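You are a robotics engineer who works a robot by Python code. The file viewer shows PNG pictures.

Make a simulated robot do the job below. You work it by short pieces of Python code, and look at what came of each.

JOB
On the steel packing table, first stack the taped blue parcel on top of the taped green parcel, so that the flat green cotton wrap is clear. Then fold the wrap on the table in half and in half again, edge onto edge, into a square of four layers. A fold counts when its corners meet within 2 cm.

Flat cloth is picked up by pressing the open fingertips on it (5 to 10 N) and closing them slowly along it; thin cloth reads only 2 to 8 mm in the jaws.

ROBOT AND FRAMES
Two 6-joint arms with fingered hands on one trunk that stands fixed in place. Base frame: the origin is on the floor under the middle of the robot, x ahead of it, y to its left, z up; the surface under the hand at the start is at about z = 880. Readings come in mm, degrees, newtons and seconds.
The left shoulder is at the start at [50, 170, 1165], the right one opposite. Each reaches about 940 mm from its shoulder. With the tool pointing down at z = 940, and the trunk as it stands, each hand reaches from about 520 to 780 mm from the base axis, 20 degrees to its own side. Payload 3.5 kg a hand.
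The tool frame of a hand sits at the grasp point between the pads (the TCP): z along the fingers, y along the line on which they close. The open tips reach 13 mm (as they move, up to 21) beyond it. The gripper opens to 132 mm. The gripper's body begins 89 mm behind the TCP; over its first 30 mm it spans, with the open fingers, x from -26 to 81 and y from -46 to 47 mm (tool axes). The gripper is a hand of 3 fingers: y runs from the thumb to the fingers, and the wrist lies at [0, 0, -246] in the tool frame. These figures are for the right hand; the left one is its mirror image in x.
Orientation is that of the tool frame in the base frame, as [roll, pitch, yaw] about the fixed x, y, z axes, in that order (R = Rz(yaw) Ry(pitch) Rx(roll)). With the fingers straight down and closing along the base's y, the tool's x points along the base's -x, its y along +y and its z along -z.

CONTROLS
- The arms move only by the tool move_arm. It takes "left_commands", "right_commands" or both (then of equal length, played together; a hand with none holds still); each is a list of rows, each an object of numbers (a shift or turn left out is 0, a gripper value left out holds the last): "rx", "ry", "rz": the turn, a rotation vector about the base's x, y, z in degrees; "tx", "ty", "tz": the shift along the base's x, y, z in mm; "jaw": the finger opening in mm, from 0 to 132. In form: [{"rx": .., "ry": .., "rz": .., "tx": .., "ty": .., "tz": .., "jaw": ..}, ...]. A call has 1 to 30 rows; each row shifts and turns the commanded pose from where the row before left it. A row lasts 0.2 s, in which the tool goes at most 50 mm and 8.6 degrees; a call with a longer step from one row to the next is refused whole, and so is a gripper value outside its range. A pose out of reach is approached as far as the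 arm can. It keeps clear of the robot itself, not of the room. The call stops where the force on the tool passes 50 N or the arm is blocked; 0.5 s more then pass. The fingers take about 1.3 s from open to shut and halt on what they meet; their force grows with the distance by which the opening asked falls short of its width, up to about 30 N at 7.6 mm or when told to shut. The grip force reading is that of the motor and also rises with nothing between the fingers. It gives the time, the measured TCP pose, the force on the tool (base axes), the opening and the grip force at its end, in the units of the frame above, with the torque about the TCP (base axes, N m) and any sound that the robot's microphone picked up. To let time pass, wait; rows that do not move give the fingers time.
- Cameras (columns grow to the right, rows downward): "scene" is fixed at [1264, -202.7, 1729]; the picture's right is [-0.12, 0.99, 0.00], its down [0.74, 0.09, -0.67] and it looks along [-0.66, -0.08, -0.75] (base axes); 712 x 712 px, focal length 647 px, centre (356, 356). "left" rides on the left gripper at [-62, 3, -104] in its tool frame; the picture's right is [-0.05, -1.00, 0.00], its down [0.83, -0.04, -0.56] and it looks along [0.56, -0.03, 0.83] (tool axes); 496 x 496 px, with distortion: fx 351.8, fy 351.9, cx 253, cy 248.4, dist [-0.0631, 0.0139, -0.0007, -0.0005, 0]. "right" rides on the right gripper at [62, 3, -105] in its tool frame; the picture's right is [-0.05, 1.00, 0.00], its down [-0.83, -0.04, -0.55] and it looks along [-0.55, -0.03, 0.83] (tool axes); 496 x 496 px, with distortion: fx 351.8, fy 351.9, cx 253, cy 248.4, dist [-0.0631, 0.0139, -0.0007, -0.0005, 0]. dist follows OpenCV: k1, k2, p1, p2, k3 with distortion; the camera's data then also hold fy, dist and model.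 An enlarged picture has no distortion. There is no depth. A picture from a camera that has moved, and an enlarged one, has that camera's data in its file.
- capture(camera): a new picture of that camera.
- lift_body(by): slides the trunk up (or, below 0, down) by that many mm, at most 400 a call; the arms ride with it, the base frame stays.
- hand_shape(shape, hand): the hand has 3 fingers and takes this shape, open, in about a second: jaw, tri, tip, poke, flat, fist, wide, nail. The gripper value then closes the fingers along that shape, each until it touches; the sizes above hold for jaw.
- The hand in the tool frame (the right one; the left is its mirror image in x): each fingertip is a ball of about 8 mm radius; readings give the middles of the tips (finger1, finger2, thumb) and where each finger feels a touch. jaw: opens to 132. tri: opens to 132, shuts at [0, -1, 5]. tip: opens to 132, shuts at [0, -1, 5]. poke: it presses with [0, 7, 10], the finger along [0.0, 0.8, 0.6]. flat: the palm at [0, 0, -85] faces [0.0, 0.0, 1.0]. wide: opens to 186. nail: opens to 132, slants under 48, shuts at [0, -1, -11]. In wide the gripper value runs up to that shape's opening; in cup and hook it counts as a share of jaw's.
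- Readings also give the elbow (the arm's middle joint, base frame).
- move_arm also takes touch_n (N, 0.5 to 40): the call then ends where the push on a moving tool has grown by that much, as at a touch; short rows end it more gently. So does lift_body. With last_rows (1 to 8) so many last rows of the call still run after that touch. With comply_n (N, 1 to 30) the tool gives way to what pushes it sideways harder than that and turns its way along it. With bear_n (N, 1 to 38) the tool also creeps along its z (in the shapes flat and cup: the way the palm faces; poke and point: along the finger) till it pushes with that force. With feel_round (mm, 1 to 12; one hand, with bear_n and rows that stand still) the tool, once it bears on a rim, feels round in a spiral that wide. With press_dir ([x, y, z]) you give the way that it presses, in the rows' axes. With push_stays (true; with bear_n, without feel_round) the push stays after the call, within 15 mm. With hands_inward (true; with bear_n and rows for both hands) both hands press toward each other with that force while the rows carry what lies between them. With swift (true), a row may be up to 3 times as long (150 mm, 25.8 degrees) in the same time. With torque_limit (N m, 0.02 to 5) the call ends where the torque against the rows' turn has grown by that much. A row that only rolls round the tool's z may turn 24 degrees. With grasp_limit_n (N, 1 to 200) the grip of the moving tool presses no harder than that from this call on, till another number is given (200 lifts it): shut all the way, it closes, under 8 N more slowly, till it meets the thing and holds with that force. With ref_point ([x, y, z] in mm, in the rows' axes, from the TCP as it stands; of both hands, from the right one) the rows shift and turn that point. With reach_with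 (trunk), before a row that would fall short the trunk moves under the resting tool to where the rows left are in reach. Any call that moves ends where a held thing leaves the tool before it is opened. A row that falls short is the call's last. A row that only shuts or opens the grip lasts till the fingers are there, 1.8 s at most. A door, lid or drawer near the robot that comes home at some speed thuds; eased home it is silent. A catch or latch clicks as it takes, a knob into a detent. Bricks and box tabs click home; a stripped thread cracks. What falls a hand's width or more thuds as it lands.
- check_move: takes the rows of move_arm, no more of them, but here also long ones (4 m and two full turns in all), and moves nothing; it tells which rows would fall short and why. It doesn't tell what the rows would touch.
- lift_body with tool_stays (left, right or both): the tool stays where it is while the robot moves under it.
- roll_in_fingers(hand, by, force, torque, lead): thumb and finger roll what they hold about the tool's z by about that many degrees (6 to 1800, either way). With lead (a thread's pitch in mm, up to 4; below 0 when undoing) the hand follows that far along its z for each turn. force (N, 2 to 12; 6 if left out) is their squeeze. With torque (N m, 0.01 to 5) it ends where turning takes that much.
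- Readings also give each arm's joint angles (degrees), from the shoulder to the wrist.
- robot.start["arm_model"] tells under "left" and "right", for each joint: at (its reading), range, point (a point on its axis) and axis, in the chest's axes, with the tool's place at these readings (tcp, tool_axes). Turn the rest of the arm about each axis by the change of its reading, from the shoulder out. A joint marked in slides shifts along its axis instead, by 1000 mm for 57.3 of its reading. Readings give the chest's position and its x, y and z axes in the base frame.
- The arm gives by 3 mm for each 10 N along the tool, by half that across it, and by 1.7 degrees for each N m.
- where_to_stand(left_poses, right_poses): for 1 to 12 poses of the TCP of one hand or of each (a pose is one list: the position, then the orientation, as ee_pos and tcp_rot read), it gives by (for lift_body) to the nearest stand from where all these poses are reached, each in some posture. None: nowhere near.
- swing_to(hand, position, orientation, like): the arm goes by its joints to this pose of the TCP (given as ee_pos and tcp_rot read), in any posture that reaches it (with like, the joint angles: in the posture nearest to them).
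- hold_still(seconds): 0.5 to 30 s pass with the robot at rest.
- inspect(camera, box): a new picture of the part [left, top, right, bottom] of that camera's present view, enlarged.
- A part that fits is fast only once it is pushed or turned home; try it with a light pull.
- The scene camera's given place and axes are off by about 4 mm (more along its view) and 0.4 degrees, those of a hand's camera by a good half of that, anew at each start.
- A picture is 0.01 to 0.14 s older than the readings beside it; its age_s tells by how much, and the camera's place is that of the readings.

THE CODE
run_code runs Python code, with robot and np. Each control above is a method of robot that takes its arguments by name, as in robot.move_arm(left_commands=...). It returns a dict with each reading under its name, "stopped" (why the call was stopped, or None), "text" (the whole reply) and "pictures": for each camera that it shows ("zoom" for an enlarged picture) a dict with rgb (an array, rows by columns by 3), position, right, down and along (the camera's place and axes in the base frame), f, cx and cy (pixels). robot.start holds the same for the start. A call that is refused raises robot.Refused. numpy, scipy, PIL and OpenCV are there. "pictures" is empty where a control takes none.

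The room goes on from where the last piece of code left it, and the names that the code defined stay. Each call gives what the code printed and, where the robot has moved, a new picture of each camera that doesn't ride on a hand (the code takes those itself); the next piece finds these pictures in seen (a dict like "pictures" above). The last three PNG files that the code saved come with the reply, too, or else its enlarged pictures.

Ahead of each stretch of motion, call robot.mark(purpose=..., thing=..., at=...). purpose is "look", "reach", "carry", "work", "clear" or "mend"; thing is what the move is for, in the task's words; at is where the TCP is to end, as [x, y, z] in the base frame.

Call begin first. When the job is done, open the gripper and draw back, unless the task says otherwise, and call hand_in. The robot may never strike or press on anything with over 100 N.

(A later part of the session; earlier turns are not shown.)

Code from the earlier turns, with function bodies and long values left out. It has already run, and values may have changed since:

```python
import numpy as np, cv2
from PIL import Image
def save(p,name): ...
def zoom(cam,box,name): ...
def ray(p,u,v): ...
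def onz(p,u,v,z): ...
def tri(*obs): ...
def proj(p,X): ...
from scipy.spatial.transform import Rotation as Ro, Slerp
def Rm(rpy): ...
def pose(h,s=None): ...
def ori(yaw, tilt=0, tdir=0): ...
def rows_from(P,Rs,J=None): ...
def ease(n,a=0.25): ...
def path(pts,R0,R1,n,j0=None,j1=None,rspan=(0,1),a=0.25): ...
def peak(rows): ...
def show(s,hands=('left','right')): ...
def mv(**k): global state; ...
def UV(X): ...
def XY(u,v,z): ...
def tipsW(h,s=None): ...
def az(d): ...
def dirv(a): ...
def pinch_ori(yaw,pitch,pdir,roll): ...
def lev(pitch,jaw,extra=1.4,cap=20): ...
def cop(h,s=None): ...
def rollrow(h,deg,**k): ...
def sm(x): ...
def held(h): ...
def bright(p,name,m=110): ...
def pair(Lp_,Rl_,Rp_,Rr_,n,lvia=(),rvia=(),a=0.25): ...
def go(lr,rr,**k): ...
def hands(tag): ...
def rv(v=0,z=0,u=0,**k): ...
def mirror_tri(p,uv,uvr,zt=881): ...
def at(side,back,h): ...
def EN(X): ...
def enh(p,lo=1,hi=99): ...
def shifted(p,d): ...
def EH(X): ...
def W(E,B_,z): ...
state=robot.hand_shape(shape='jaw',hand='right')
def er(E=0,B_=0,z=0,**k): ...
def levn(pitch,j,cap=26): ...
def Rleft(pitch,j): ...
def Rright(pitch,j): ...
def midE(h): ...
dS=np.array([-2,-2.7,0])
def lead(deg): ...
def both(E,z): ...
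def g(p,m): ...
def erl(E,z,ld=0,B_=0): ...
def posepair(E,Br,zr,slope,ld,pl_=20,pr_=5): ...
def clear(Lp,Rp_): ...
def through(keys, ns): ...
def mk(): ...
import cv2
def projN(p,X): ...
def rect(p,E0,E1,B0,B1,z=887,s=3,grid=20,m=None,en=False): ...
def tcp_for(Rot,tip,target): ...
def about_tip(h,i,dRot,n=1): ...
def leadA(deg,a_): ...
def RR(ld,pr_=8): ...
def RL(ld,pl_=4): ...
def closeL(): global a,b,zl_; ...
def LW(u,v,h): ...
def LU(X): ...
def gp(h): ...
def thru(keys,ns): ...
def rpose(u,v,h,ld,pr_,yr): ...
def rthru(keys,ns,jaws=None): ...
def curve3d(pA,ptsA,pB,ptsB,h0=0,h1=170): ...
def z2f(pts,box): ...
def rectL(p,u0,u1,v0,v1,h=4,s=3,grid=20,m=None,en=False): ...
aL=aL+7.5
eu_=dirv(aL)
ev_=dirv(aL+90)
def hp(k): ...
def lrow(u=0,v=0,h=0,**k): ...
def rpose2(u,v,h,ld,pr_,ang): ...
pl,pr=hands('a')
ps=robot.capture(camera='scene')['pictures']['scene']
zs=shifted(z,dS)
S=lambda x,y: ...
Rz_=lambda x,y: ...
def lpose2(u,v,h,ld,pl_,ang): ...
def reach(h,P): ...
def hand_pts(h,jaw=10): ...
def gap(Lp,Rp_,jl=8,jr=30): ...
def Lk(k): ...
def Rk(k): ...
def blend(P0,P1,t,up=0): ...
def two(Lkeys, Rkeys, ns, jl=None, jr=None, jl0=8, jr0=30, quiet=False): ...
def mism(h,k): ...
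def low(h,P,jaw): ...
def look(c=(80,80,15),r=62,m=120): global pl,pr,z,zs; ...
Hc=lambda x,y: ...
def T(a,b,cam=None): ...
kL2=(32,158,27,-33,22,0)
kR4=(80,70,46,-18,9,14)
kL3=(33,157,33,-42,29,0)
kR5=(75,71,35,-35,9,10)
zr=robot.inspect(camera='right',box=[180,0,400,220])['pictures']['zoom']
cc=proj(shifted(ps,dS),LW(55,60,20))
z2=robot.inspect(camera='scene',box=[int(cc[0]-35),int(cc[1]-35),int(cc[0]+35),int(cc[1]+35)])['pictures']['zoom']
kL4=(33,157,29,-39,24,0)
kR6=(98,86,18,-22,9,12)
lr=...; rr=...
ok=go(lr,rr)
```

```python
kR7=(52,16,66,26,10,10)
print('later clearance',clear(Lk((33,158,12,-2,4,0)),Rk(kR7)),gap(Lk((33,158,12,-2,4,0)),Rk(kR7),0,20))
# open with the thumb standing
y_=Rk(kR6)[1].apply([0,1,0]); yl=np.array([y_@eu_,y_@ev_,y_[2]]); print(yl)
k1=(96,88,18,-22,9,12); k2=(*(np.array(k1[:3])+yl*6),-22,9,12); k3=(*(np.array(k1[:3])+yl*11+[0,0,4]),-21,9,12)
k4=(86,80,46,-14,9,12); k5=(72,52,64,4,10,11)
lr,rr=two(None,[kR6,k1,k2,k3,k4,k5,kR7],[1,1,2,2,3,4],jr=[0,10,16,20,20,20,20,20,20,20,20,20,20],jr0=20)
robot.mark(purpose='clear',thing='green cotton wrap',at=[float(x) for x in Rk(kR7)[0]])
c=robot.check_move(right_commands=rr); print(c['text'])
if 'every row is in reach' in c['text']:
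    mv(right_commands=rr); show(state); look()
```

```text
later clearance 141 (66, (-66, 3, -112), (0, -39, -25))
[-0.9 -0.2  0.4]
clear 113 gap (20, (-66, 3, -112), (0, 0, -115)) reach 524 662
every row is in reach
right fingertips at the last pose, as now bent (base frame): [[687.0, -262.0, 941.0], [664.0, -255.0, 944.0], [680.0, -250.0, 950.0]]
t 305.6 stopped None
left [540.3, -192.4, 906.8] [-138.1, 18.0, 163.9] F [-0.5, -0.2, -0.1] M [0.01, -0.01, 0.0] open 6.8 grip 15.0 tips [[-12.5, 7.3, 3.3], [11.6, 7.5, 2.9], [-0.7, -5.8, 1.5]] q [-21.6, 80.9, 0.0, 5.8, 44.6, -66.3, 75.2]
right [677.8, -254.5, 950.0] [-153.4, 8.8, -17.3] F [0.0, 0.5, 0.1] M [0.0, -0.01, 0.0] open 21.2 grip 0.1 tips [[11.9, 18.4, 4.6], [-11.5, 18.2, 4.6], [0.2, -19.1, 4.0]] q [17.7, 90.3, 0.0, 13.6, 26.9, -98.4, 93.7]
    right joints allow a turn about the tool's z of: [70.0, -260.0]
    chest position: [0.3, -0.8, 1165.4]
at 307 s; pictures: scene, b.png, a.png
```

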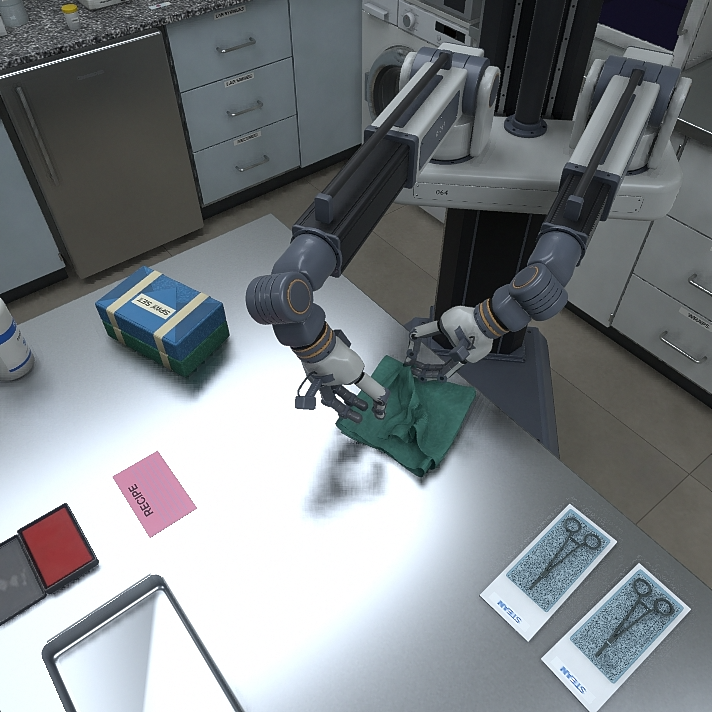

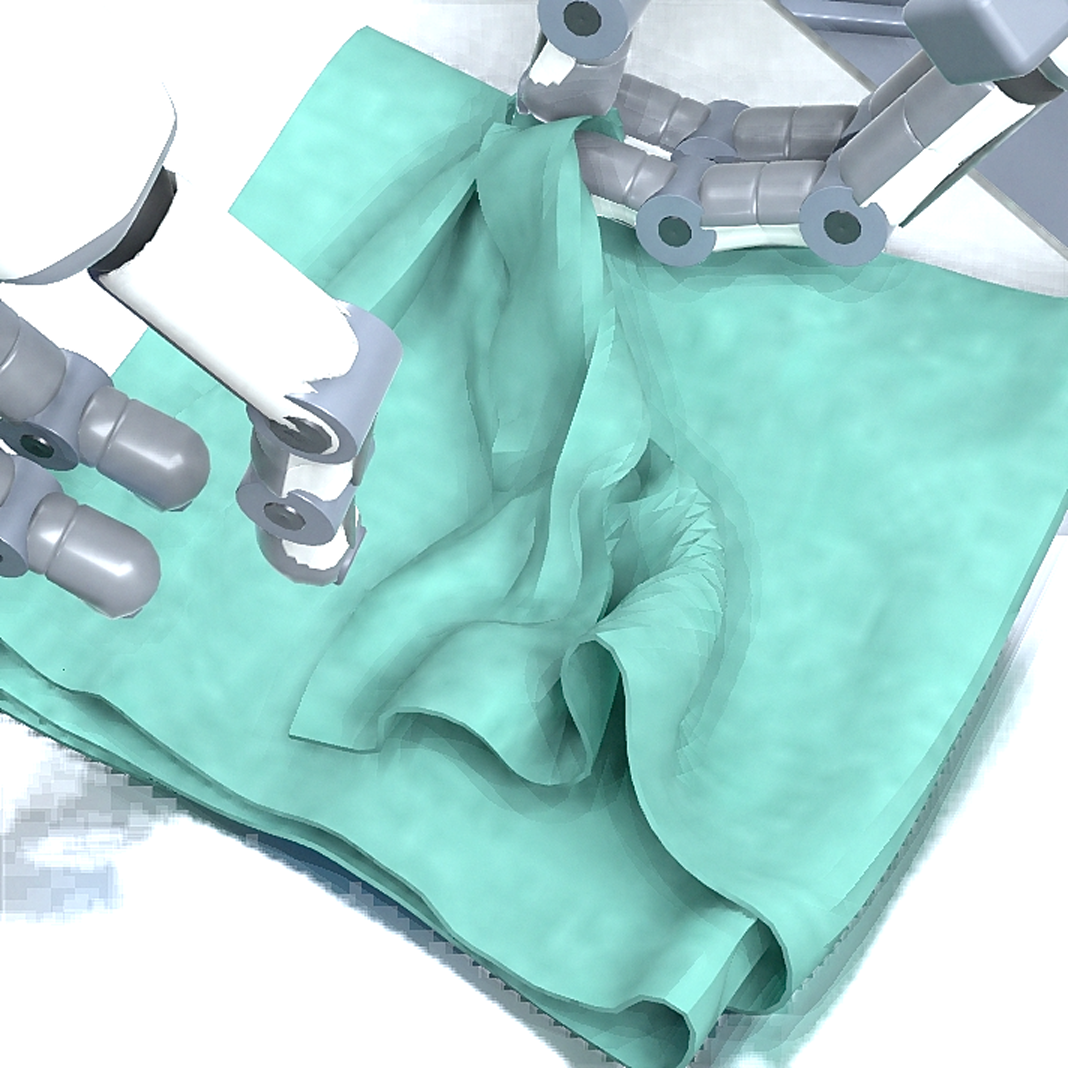

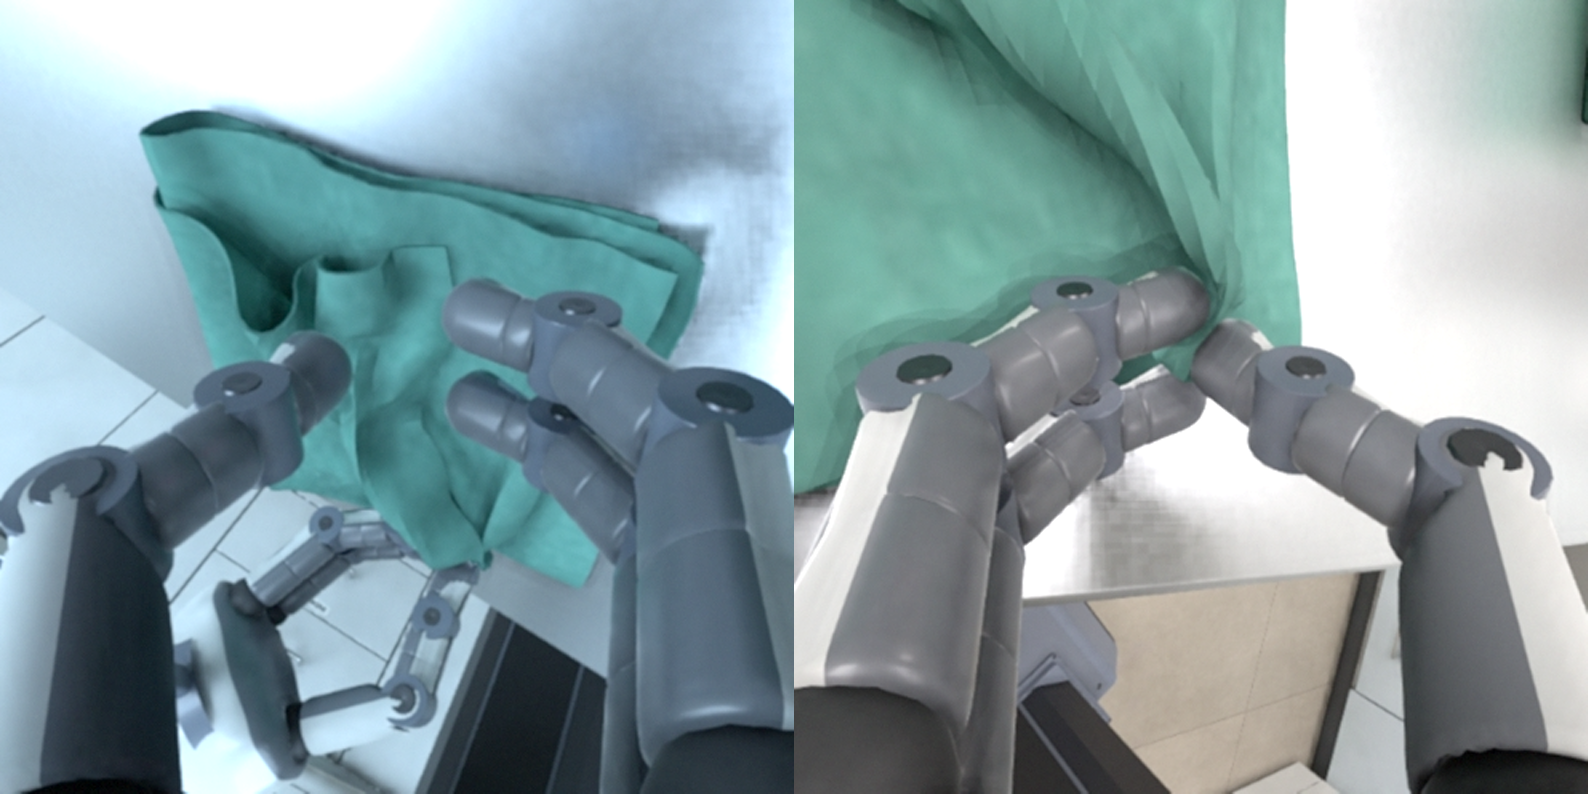

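```python
cc=proj(shifted(ps,dS),LW(20,150,20)); z2=robot.inspect(camera='scene',box=[int(cc[0]-28),int(cc[1]-28),int(cc[0]+28),int(cc[1]+28)])['pictures']['zoom']
Image.fromarray(g(z2,110)).save('b.png')
zr=robot.inspect(camera='right',box=[230,280,380,400])['pictures']['zoom']
zl=robot.inspect(camera='left',box=[190,110,340,260])['pictures']['zoom']
print(zr['rgb'].shape)
Image.fromarray(np.hstack([cv2.resize(g(zr,150),(750,int(750*zr['rgb'].shape[0]/zr['rgb'].shape[1])),interpolation=cv2.INTER_CUBIC)])).save('a.png')
Image.fromarray(cv2.resize(g(zl,150),(750,750),interpolation=cv2.INTER_CUBIC)).save('c.png')
print('L',T((290,736),(446,247)))
print('cF loop',T((512,115),(487,560)))
print('cR',T((366,27),(583,587)))
print([LU(t).round(1) for t in tipsW('left')])
```

```text
(496, 496, 3)
L (array([67.3, 19.6,  8.5]), [0.7, 0.7])
cF loop (array([ 19. , 156.6,  21.5]), [0.2, 0.2])
cR (array([-26.4, 170.7,   4.5]), [0.8, 0.8])
[array([ 40.3, 150.9,  23.2]), array([ 34.7, 173.2,  15.9]), array([ 28.3, 162.5,  29.1])]
at 307 s; pictures: b.png, a.png, c.png
```

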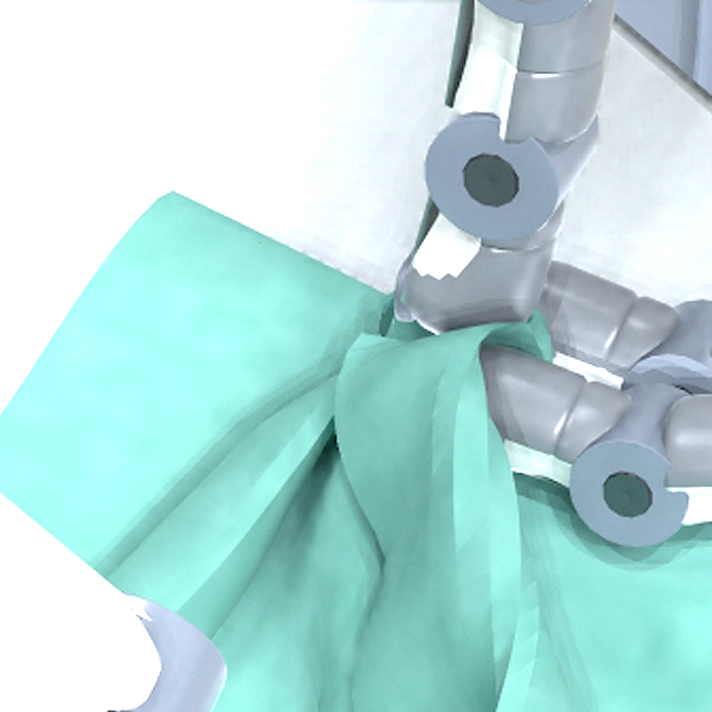

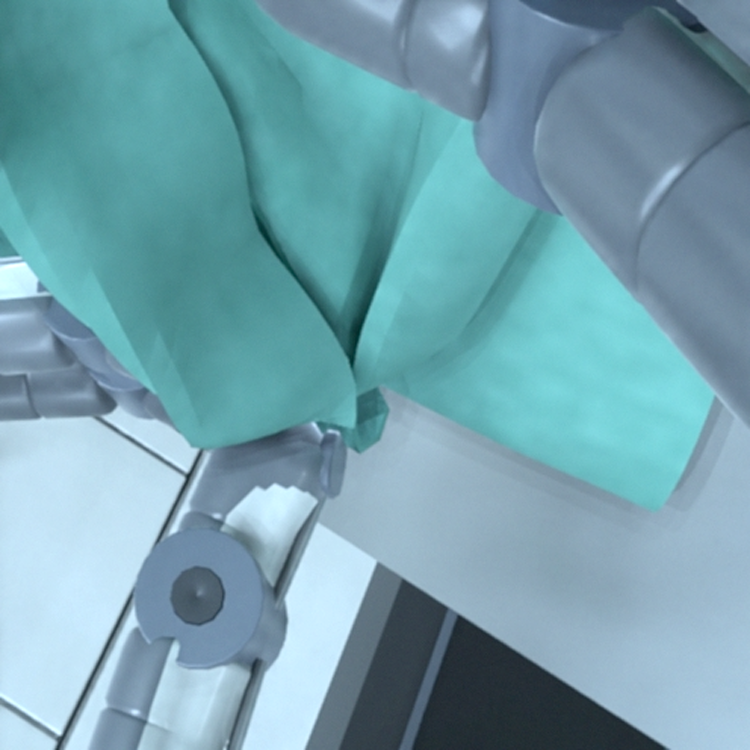

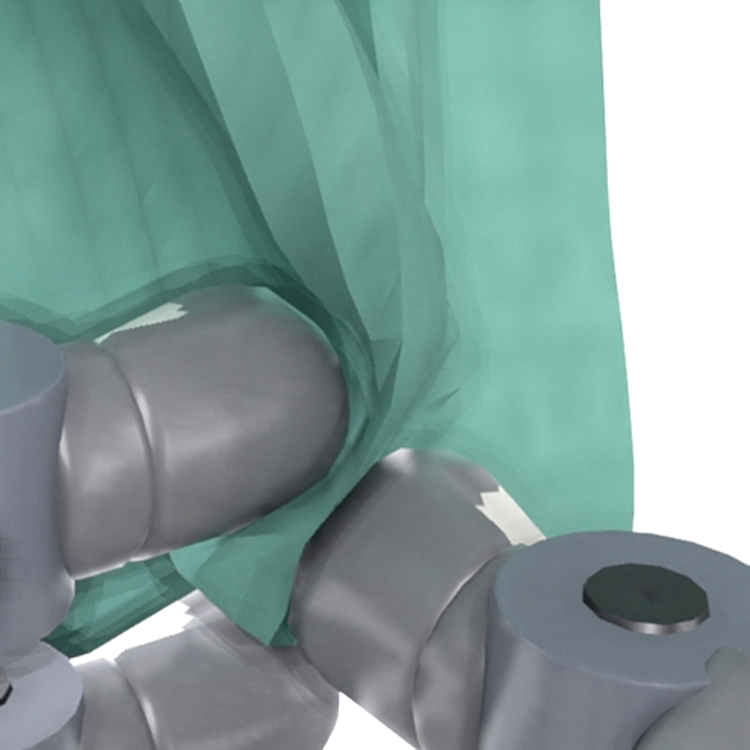

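```python
ka=(31,159,22,-33,17,0); kb=(33,160,16,-22,10,0)
y_=Lk(kb)[1].apply([0,1,0]); yl=np.array([y_@eu_,y_@ev_,y_[2]]); print(yl,low('left',Lk(ka),0),low('left',Lk(kb),0))
kc=(*(np.array(kb[:3])-yl*6.5),-22,10,0); kd=(*(np.array(kb[:3])-yl*7+[2,0,12]),-18,9,0); ke=(48,154,42,-4,5,0)
lr,rr=two([kL4,ka,kb,kc,kd,ke],None,[2,3,2,2,4],jl=[0,0,0,0,0,6,10,12,16,26,38,48,52],jl0=30,jr0=20)
for r_ in lr[:5]: r_.pop('jaw')
robot.mark(purpose='work',thing='fold the green cotton wrap: lay the crease corner',at=[float(x) for x in Lk(kb)[0]])
c=robot.check_move(left_commands=lr); print(c['text'])
if 'every row is in reach' in c['text']:
    mv(left_commands=lr); show(state,['left']); print([LU(t).round(1) for t in tipsW('left')]); look()
```

```text
[ 0.9  0.  -0.4] (2.2, [12.0, 14.0, -3.0]) (0.3, [12.0, 8.0, 4.0])
clear 162 gap (64, (-66, 3, -112), (0, -51, -55)) reach 590 658
every row is in reach
left fingertips at the last pose, as now bent (base frame): [[565.0, -184.0, 922.0], [544.0, -171.0, 919.0], [548.0, -188.0, 923.0]]
t 309.7 stopped None
left [551.1, -183.0, 924.3] [-176.5, 5.2, 149.2] F [-0.1, 0.1, 0.8] M [0.03, 0.01, 0.03] open 50.2 grip 0.1 tips [[-11.5, 34.9, 4.6], [12.9, 33.4, 6.3], [-0.6, -35.0, 4.9]] q [-33.9, 90.6, 0.0, 9.6, 3.3, -85.2, 92.7]
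    left joints allow a turn about the tool's z of: [260.0, -80.0]
    chest position: [0.2, -0.8, 1165.3]
[array([ 81.8, 147.6,  38.1]), array([ 80. , 171.7,  34.3]), array([ 11.9, 158.3,  41.1])]
at 310 s; pictures: scene, b.png, a.png
```

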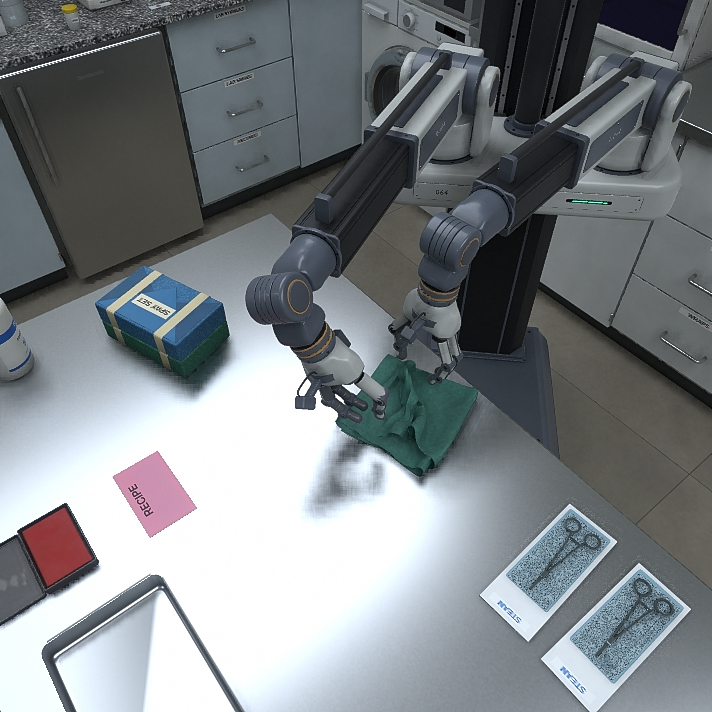

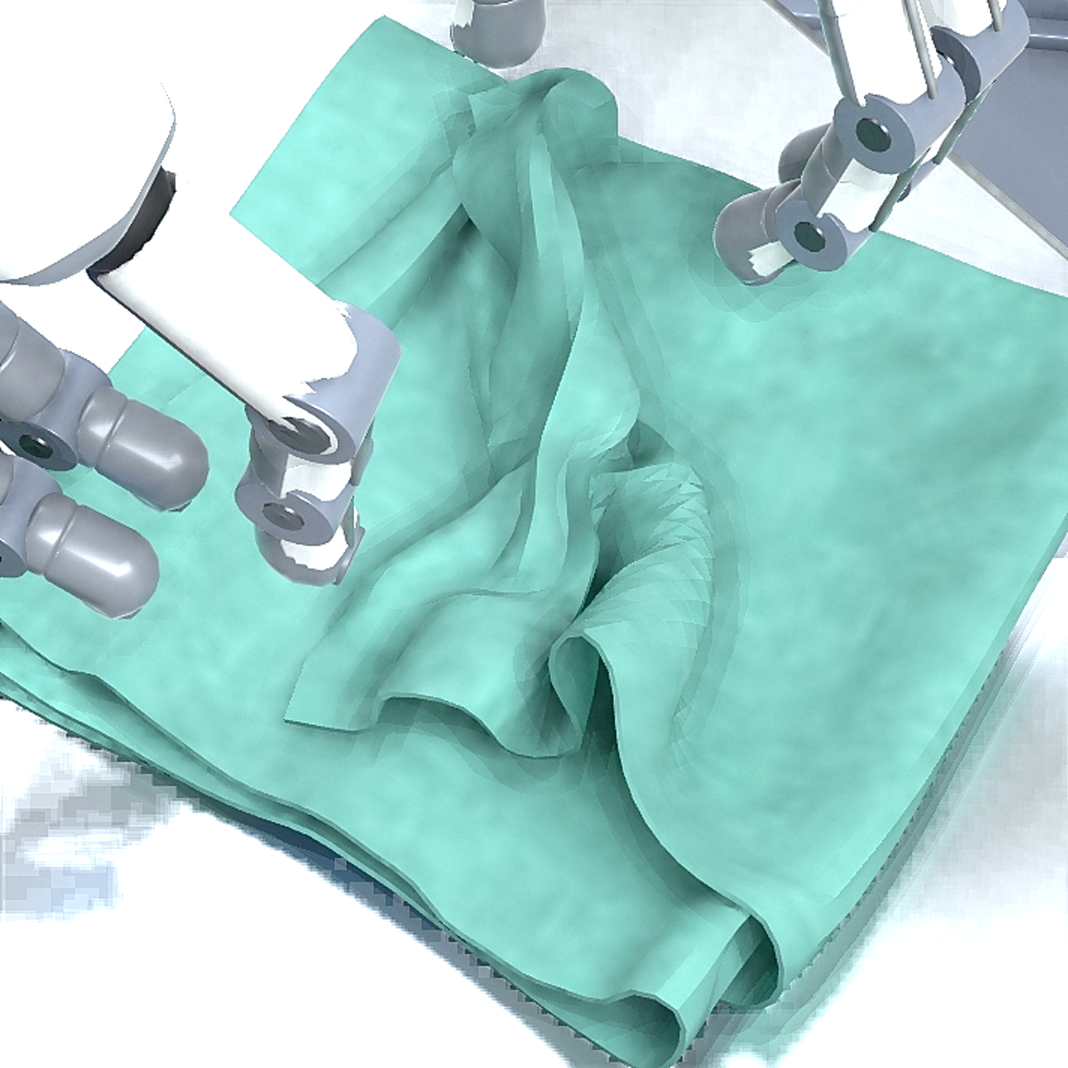

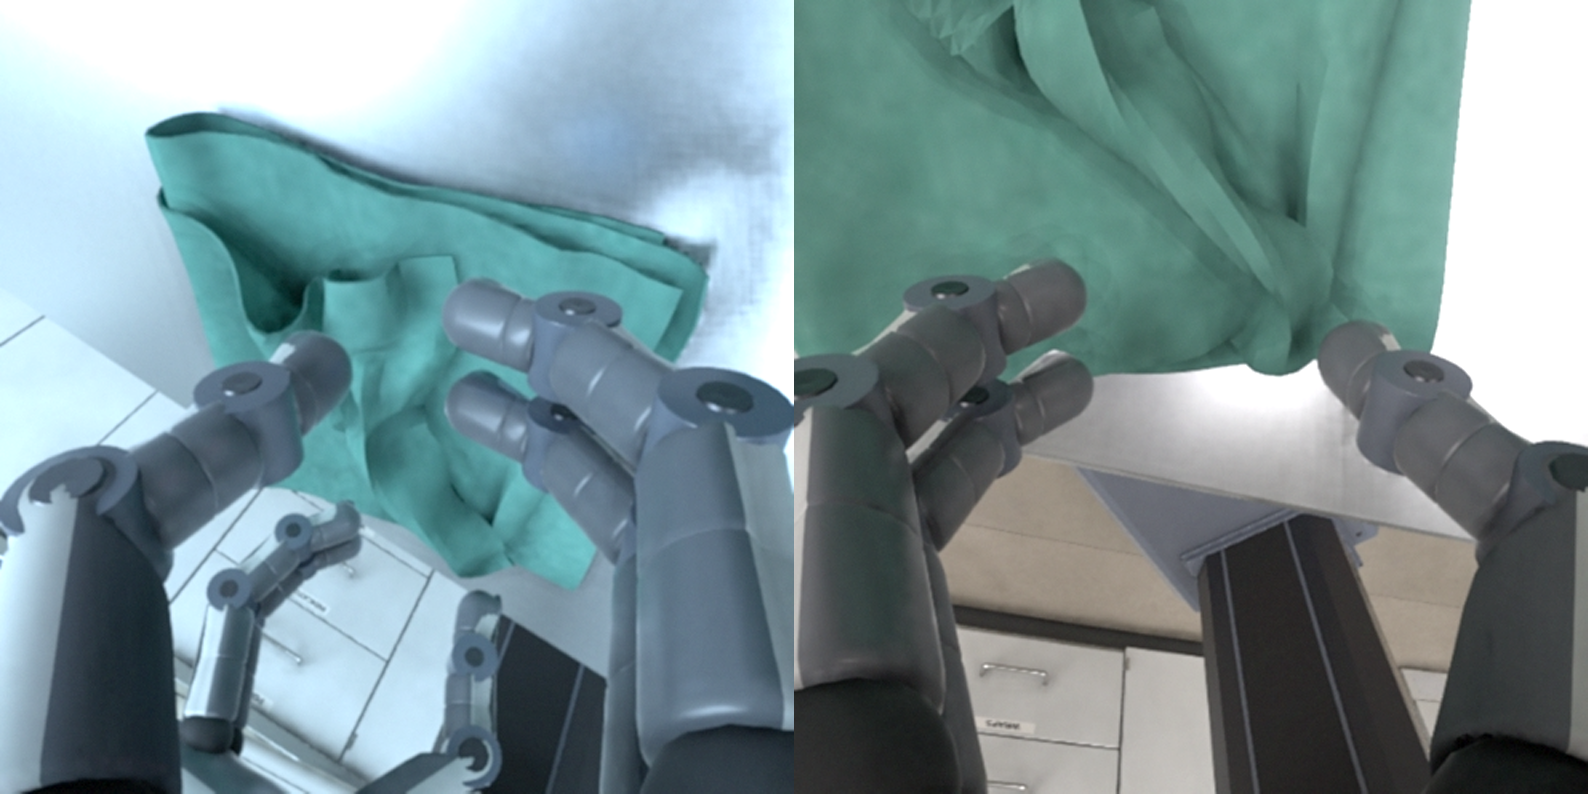

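```python
cc=proj(shifted(ps,dS),LW(15,155,15)); z2=robot.inspect(camera='scene',box=[int(cc[0]-26),int(cc[1]-26),int(cc[0]+26),int(cc[1]+26)])['pictures']['zoom']; z2s=shifted(z2,dS)
zr=robot.inspect(camera='right',box=[255,265,385,395])['pictures']['zoom']
zl=robot.inspect(camera='left',box=[250,100,410,260])['pictures']['zoom']
Image.fromarray(np.hstack([enh(z2),g(z2,100)])).save('b.png')
Image.fromarray(np.hstack([cv2.resize(enh(zr),(744,744),interpolation=cv2.INTER_CUBIC),cv2.resize(enh(zl),(744,744),interpolation=cv2.INTER_CUBIC)])).save('a.png')
Image.fromarray(np.hstack([rectL(zs,-40,100,100,200,h=8,m=110,s=5),rectL(pl,-40,100,100,200,h=8,m=140,s=5)])).save('c.png')
```

```text
at 310 s; pictures: b.png, a.png, c.png
```

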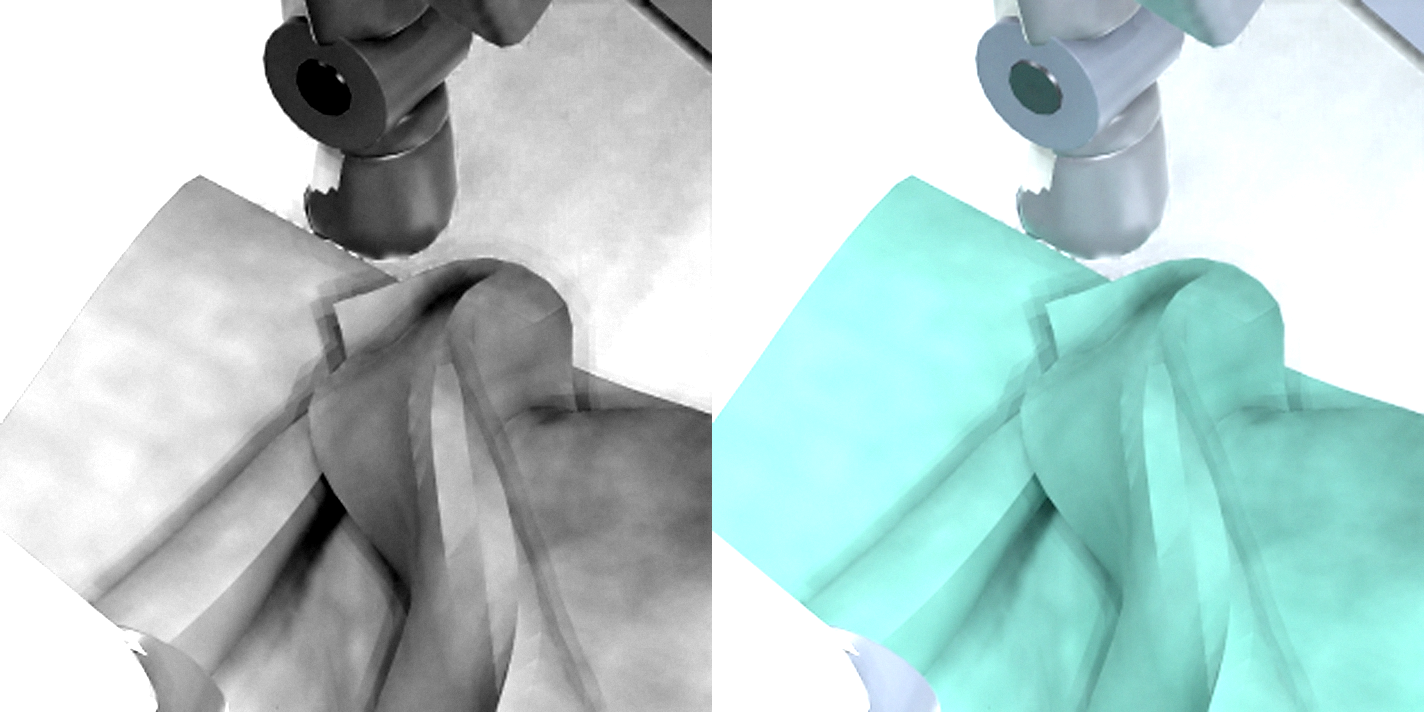

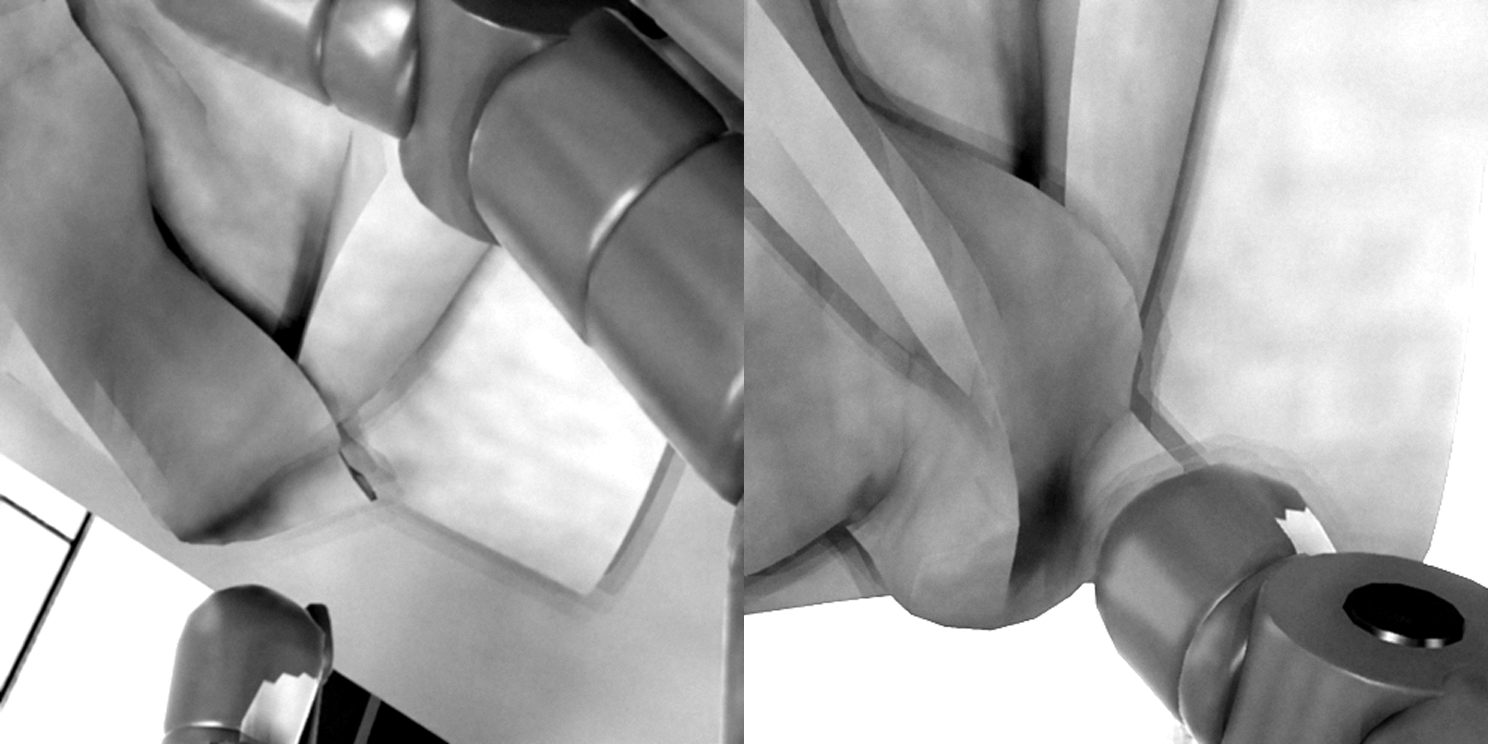

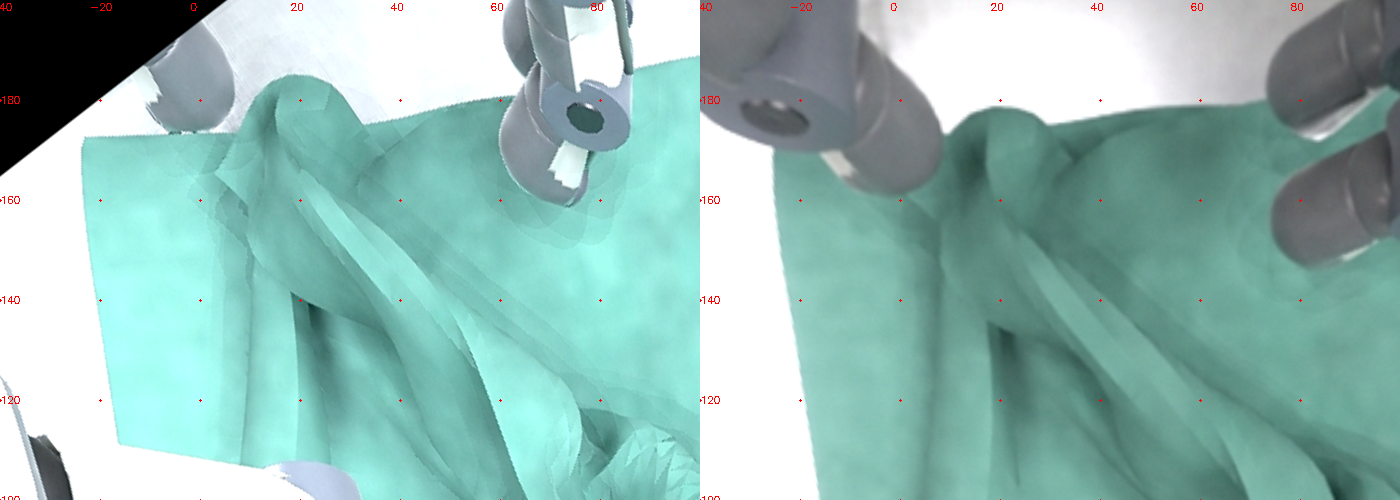

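```python
def T3(*o):
    X,e=tri(*o); return LU(X).round(1),e
print('tip',T3((z2s,333,303),(zr,378/1.5,498/1.5)))
print('notch',T3((z2s,343,365),(zr,338/1.5,452/1.5),(zl,386/1.5,410/1.5)))
print('cross',T3((z2s,324,472),(zr,300/1.5,362/1.5),(zl,321/1.5,205/1.5)))
print('cR',T3((z2s,200,177),(zr,594/1.5,592/1.5)), LU(onz(z2s,200,177,884.5)).round(1))
print('crest'); curve3d(z2s,[(447,335),(437,400),(440,470)],zl,[(x/1.5,y/1.5) for x,y in [(270,590),(272,500),(250,400),(190,310),(120,210),(40,90)]],0,50)
def ltips(k,jaw):
    P=Lk(k); y=jaw/2+9.5
    return [LU(P[0]+P[1].apply(t)).round(1) for t in ([-11.5,y,4.6],[12.9,y-1.5,6.3],[-0.6,-y,4.9])]
print(ltips((52,150.5,14,0,0,0),50))
```

```text
tip (array([  6.6, 159.4,  16.1]), [0.3, 0.3])
notch (array([ 12.8, 151.8,  17.2]), [1.5, 0.6, 2.0])
cross (array([ 21.7, 134.2,  18.8]), [1.5, 0.4, 1.8])
cR (array([-24.3, 173.9,   6.3]), [0.7, 0.7]) [-24.6 175.3   4. ]
crest
(447, 335) 0.5 [16.0, 172.0, 5.0]
(437, 400) 5.3 [41.0, 130.0, 49.0]
(440, 470) 3.9 [47.0, 122.0, 48.0]
[array([ 86.5, 145. ,  11.4]), array([ 85. , 169.4,   9.7]), array([ 17.5, 155.9,  11.1])]
at 310 s; pictures: none, as the robot has not moved
```

```python
kf=(54.3,150,16,0,-2,-2); print(ltips(kf,50))
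lr,rr=two([ke,(54,150.3,32,-1,0,-1.5),kf],None,[2,3],jl0=50,jr0=20)
robot.mark(purpose='work',thing='smooth the crease corner of the green cotton wrap',at=[float(x) for x in Lk(kf)[0]-[0,0,4]])
mv(left_commands=lr)
mv(left_commands=[{},{},{},{}],bear_n=3,press_dir=[0,0,-1]); show(state,['left']); print([LU(t).round(1) for t in tipsW('left')],cop('left'))
look(c=(50,130,10),r=55)
```

```text
[array([ 88.6, 143.4,  13.2]), array([ 87.9, 167.9,  12.4]), array([ 20. , 156.7,  13.3])]
clear 145 gap (43, (-66, 3, -112), (0, -44, -32)) reach 625 658
t 312.6 stopped None
left [556.5, -178.4, 898.0] [-179.8, -1.9, 146.9] F [-0.2, -0.2, 2.1] M [-0.02, 0.0, 0.01] open 51.4 grip 0.1 tips [[-11.5, 34.9, 4.6], [12.9, 33.4, 6.3], [-0.7, -35.1, 4.1]] q [-34.4, 88.2, 0.0, 11.6, 0.3, -90.2, 91.2]
    left_mean force: [-0.01, -0.12, 1.81]
    right_mean force: [-0.1, 0.15, -0.29]
    left joints allow a turn about the tool's z of: [260.0, -80.0]
    chest position: [0.2, -0.8, 1165.4]
[array([ 88.4, 144.7,  12.4]), array([ 87.7, 169.2,  11.5]), array([ 18.8, 157.7,  13.5])] (array([-6.1, -8.5, 11.8]), array([-0. , -0.1,  1.8]))
at 314 s; pictures: scene, b.png, a.png
```

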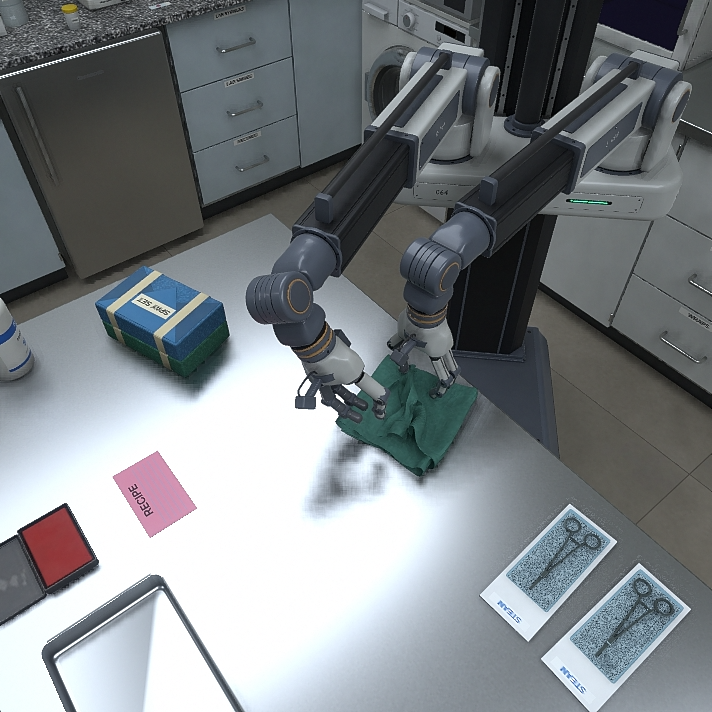

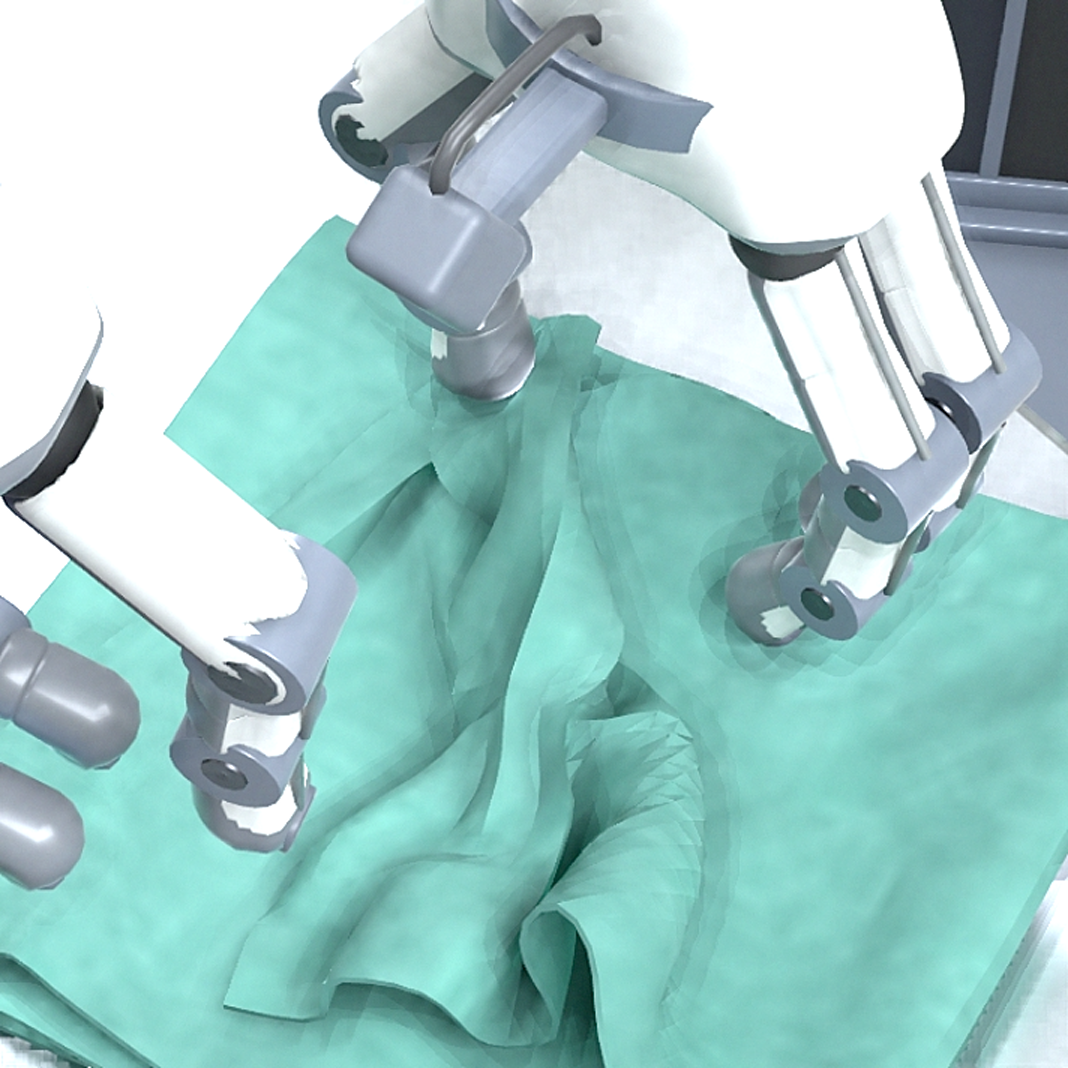

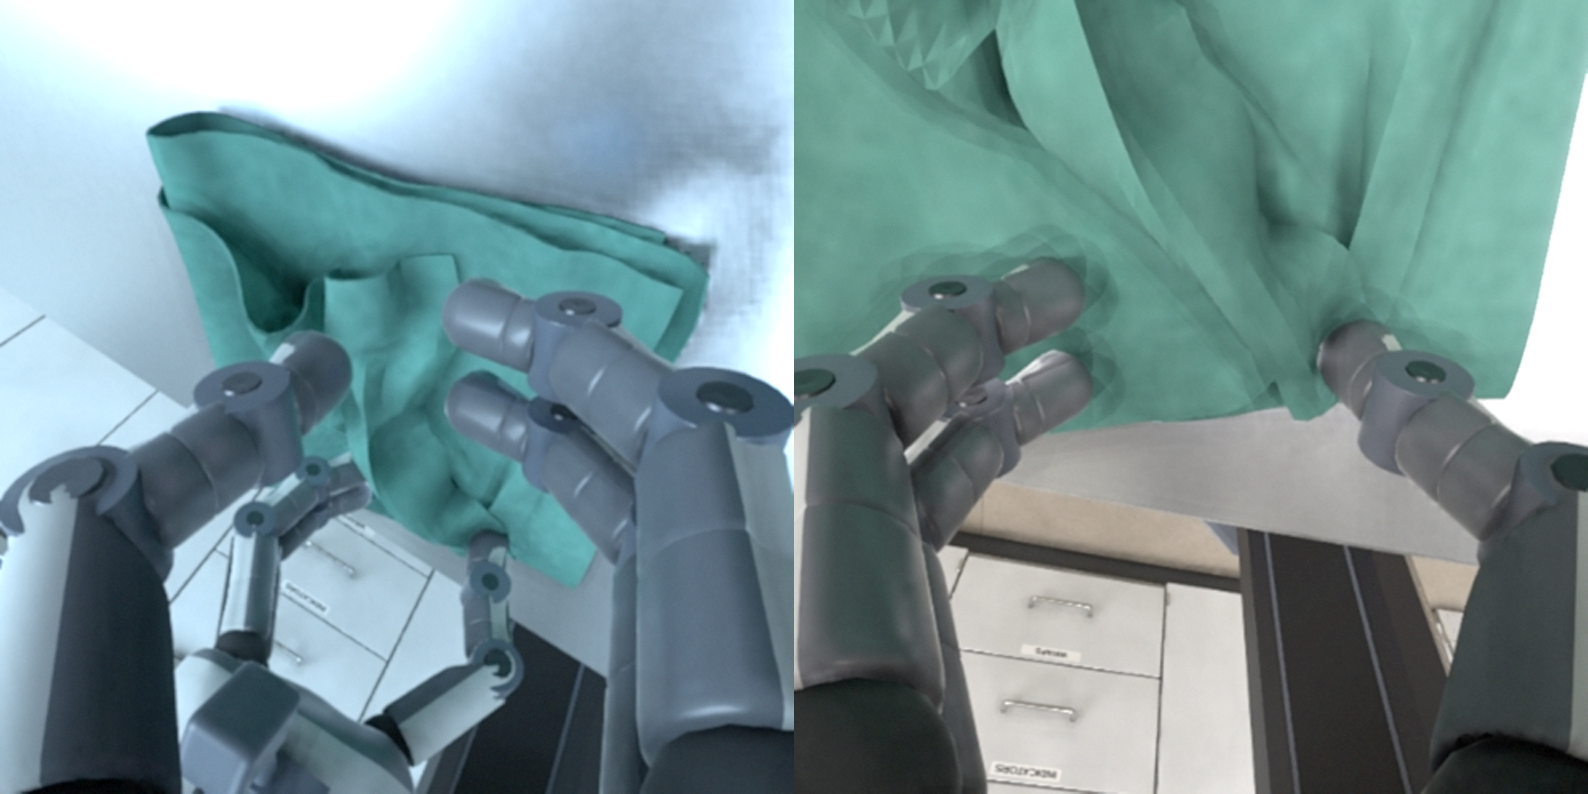

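```python
p0,R0=pose('left'); tp=np.array(state['left_fingertips']); fm=(tp[0]+tp[1])/2; F0=p0+R0.apply(fm); j0=state['left_opening']
P=[p0];Rs=[R0];J=[None]
R1=leadA(-0.7,aL)*R0
P.append(F0-R1.apply(fm)-[0,0,0.4]);Rs.append(R1);J.append(None)
P.append(P[-1]);Rs.append(R1);J.append(None)
n=7
for i in range(1,n+1):
    j=j0+27*i/n; Ri=Ro.from_euler('z',-3*i/n,degrees=True)*R1
    P.append(F0-[0,0,0.4]-Ri.apply(fm+[0,(j-j0)/2,0]));Rs.append(Ri);J.append(j)
print(LU(P[-1]+Rs[-1].apply(tp[2]-[0,13.5,0])).round(1))
rows=rows_from(P,Rs,J)+[{}]
mv(left_commands=rows,bear_n=3.5,press_dir=[0,0,-1]); show(state,['left']); print([LU(t).round(1) for t in tipsW('left')],cop('left'))
look(c=(50,110,10),r=62)
```

```text
[ -8.  163.6  14.4]
t 318.4 stopped None
left [548.6, -187.9, 897.6] [-179.7, -1.9, 143.9] F [0.3, 0.4, 5.7] M [0.14, -0.17, -0.02] open 81.6 grip 10.0 tips [[-12.2, 50.3, 5.9], [11.2, 47.5, 5.2], [0.4, -46.9, 3.9]] q [-35.6, 88.1, 0.0, 11.5, 0.4, -90.0, 89.5]
    left joints allow a turn about the tool's z of: [260.0, -80.0]
    chest position: [-0.1, -0.8, 1165.4]
[array([ 90.7, 142.8,  10.5]), array([ 89.9, 166.3,  12. ]), array([ -5. , 163.5,  13.5])] (array([-10. ,  36.4,  11.5]), array([0.3, 0.4, 5.7]))
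at 319 s; pictures: scene, b.png, a.png
```

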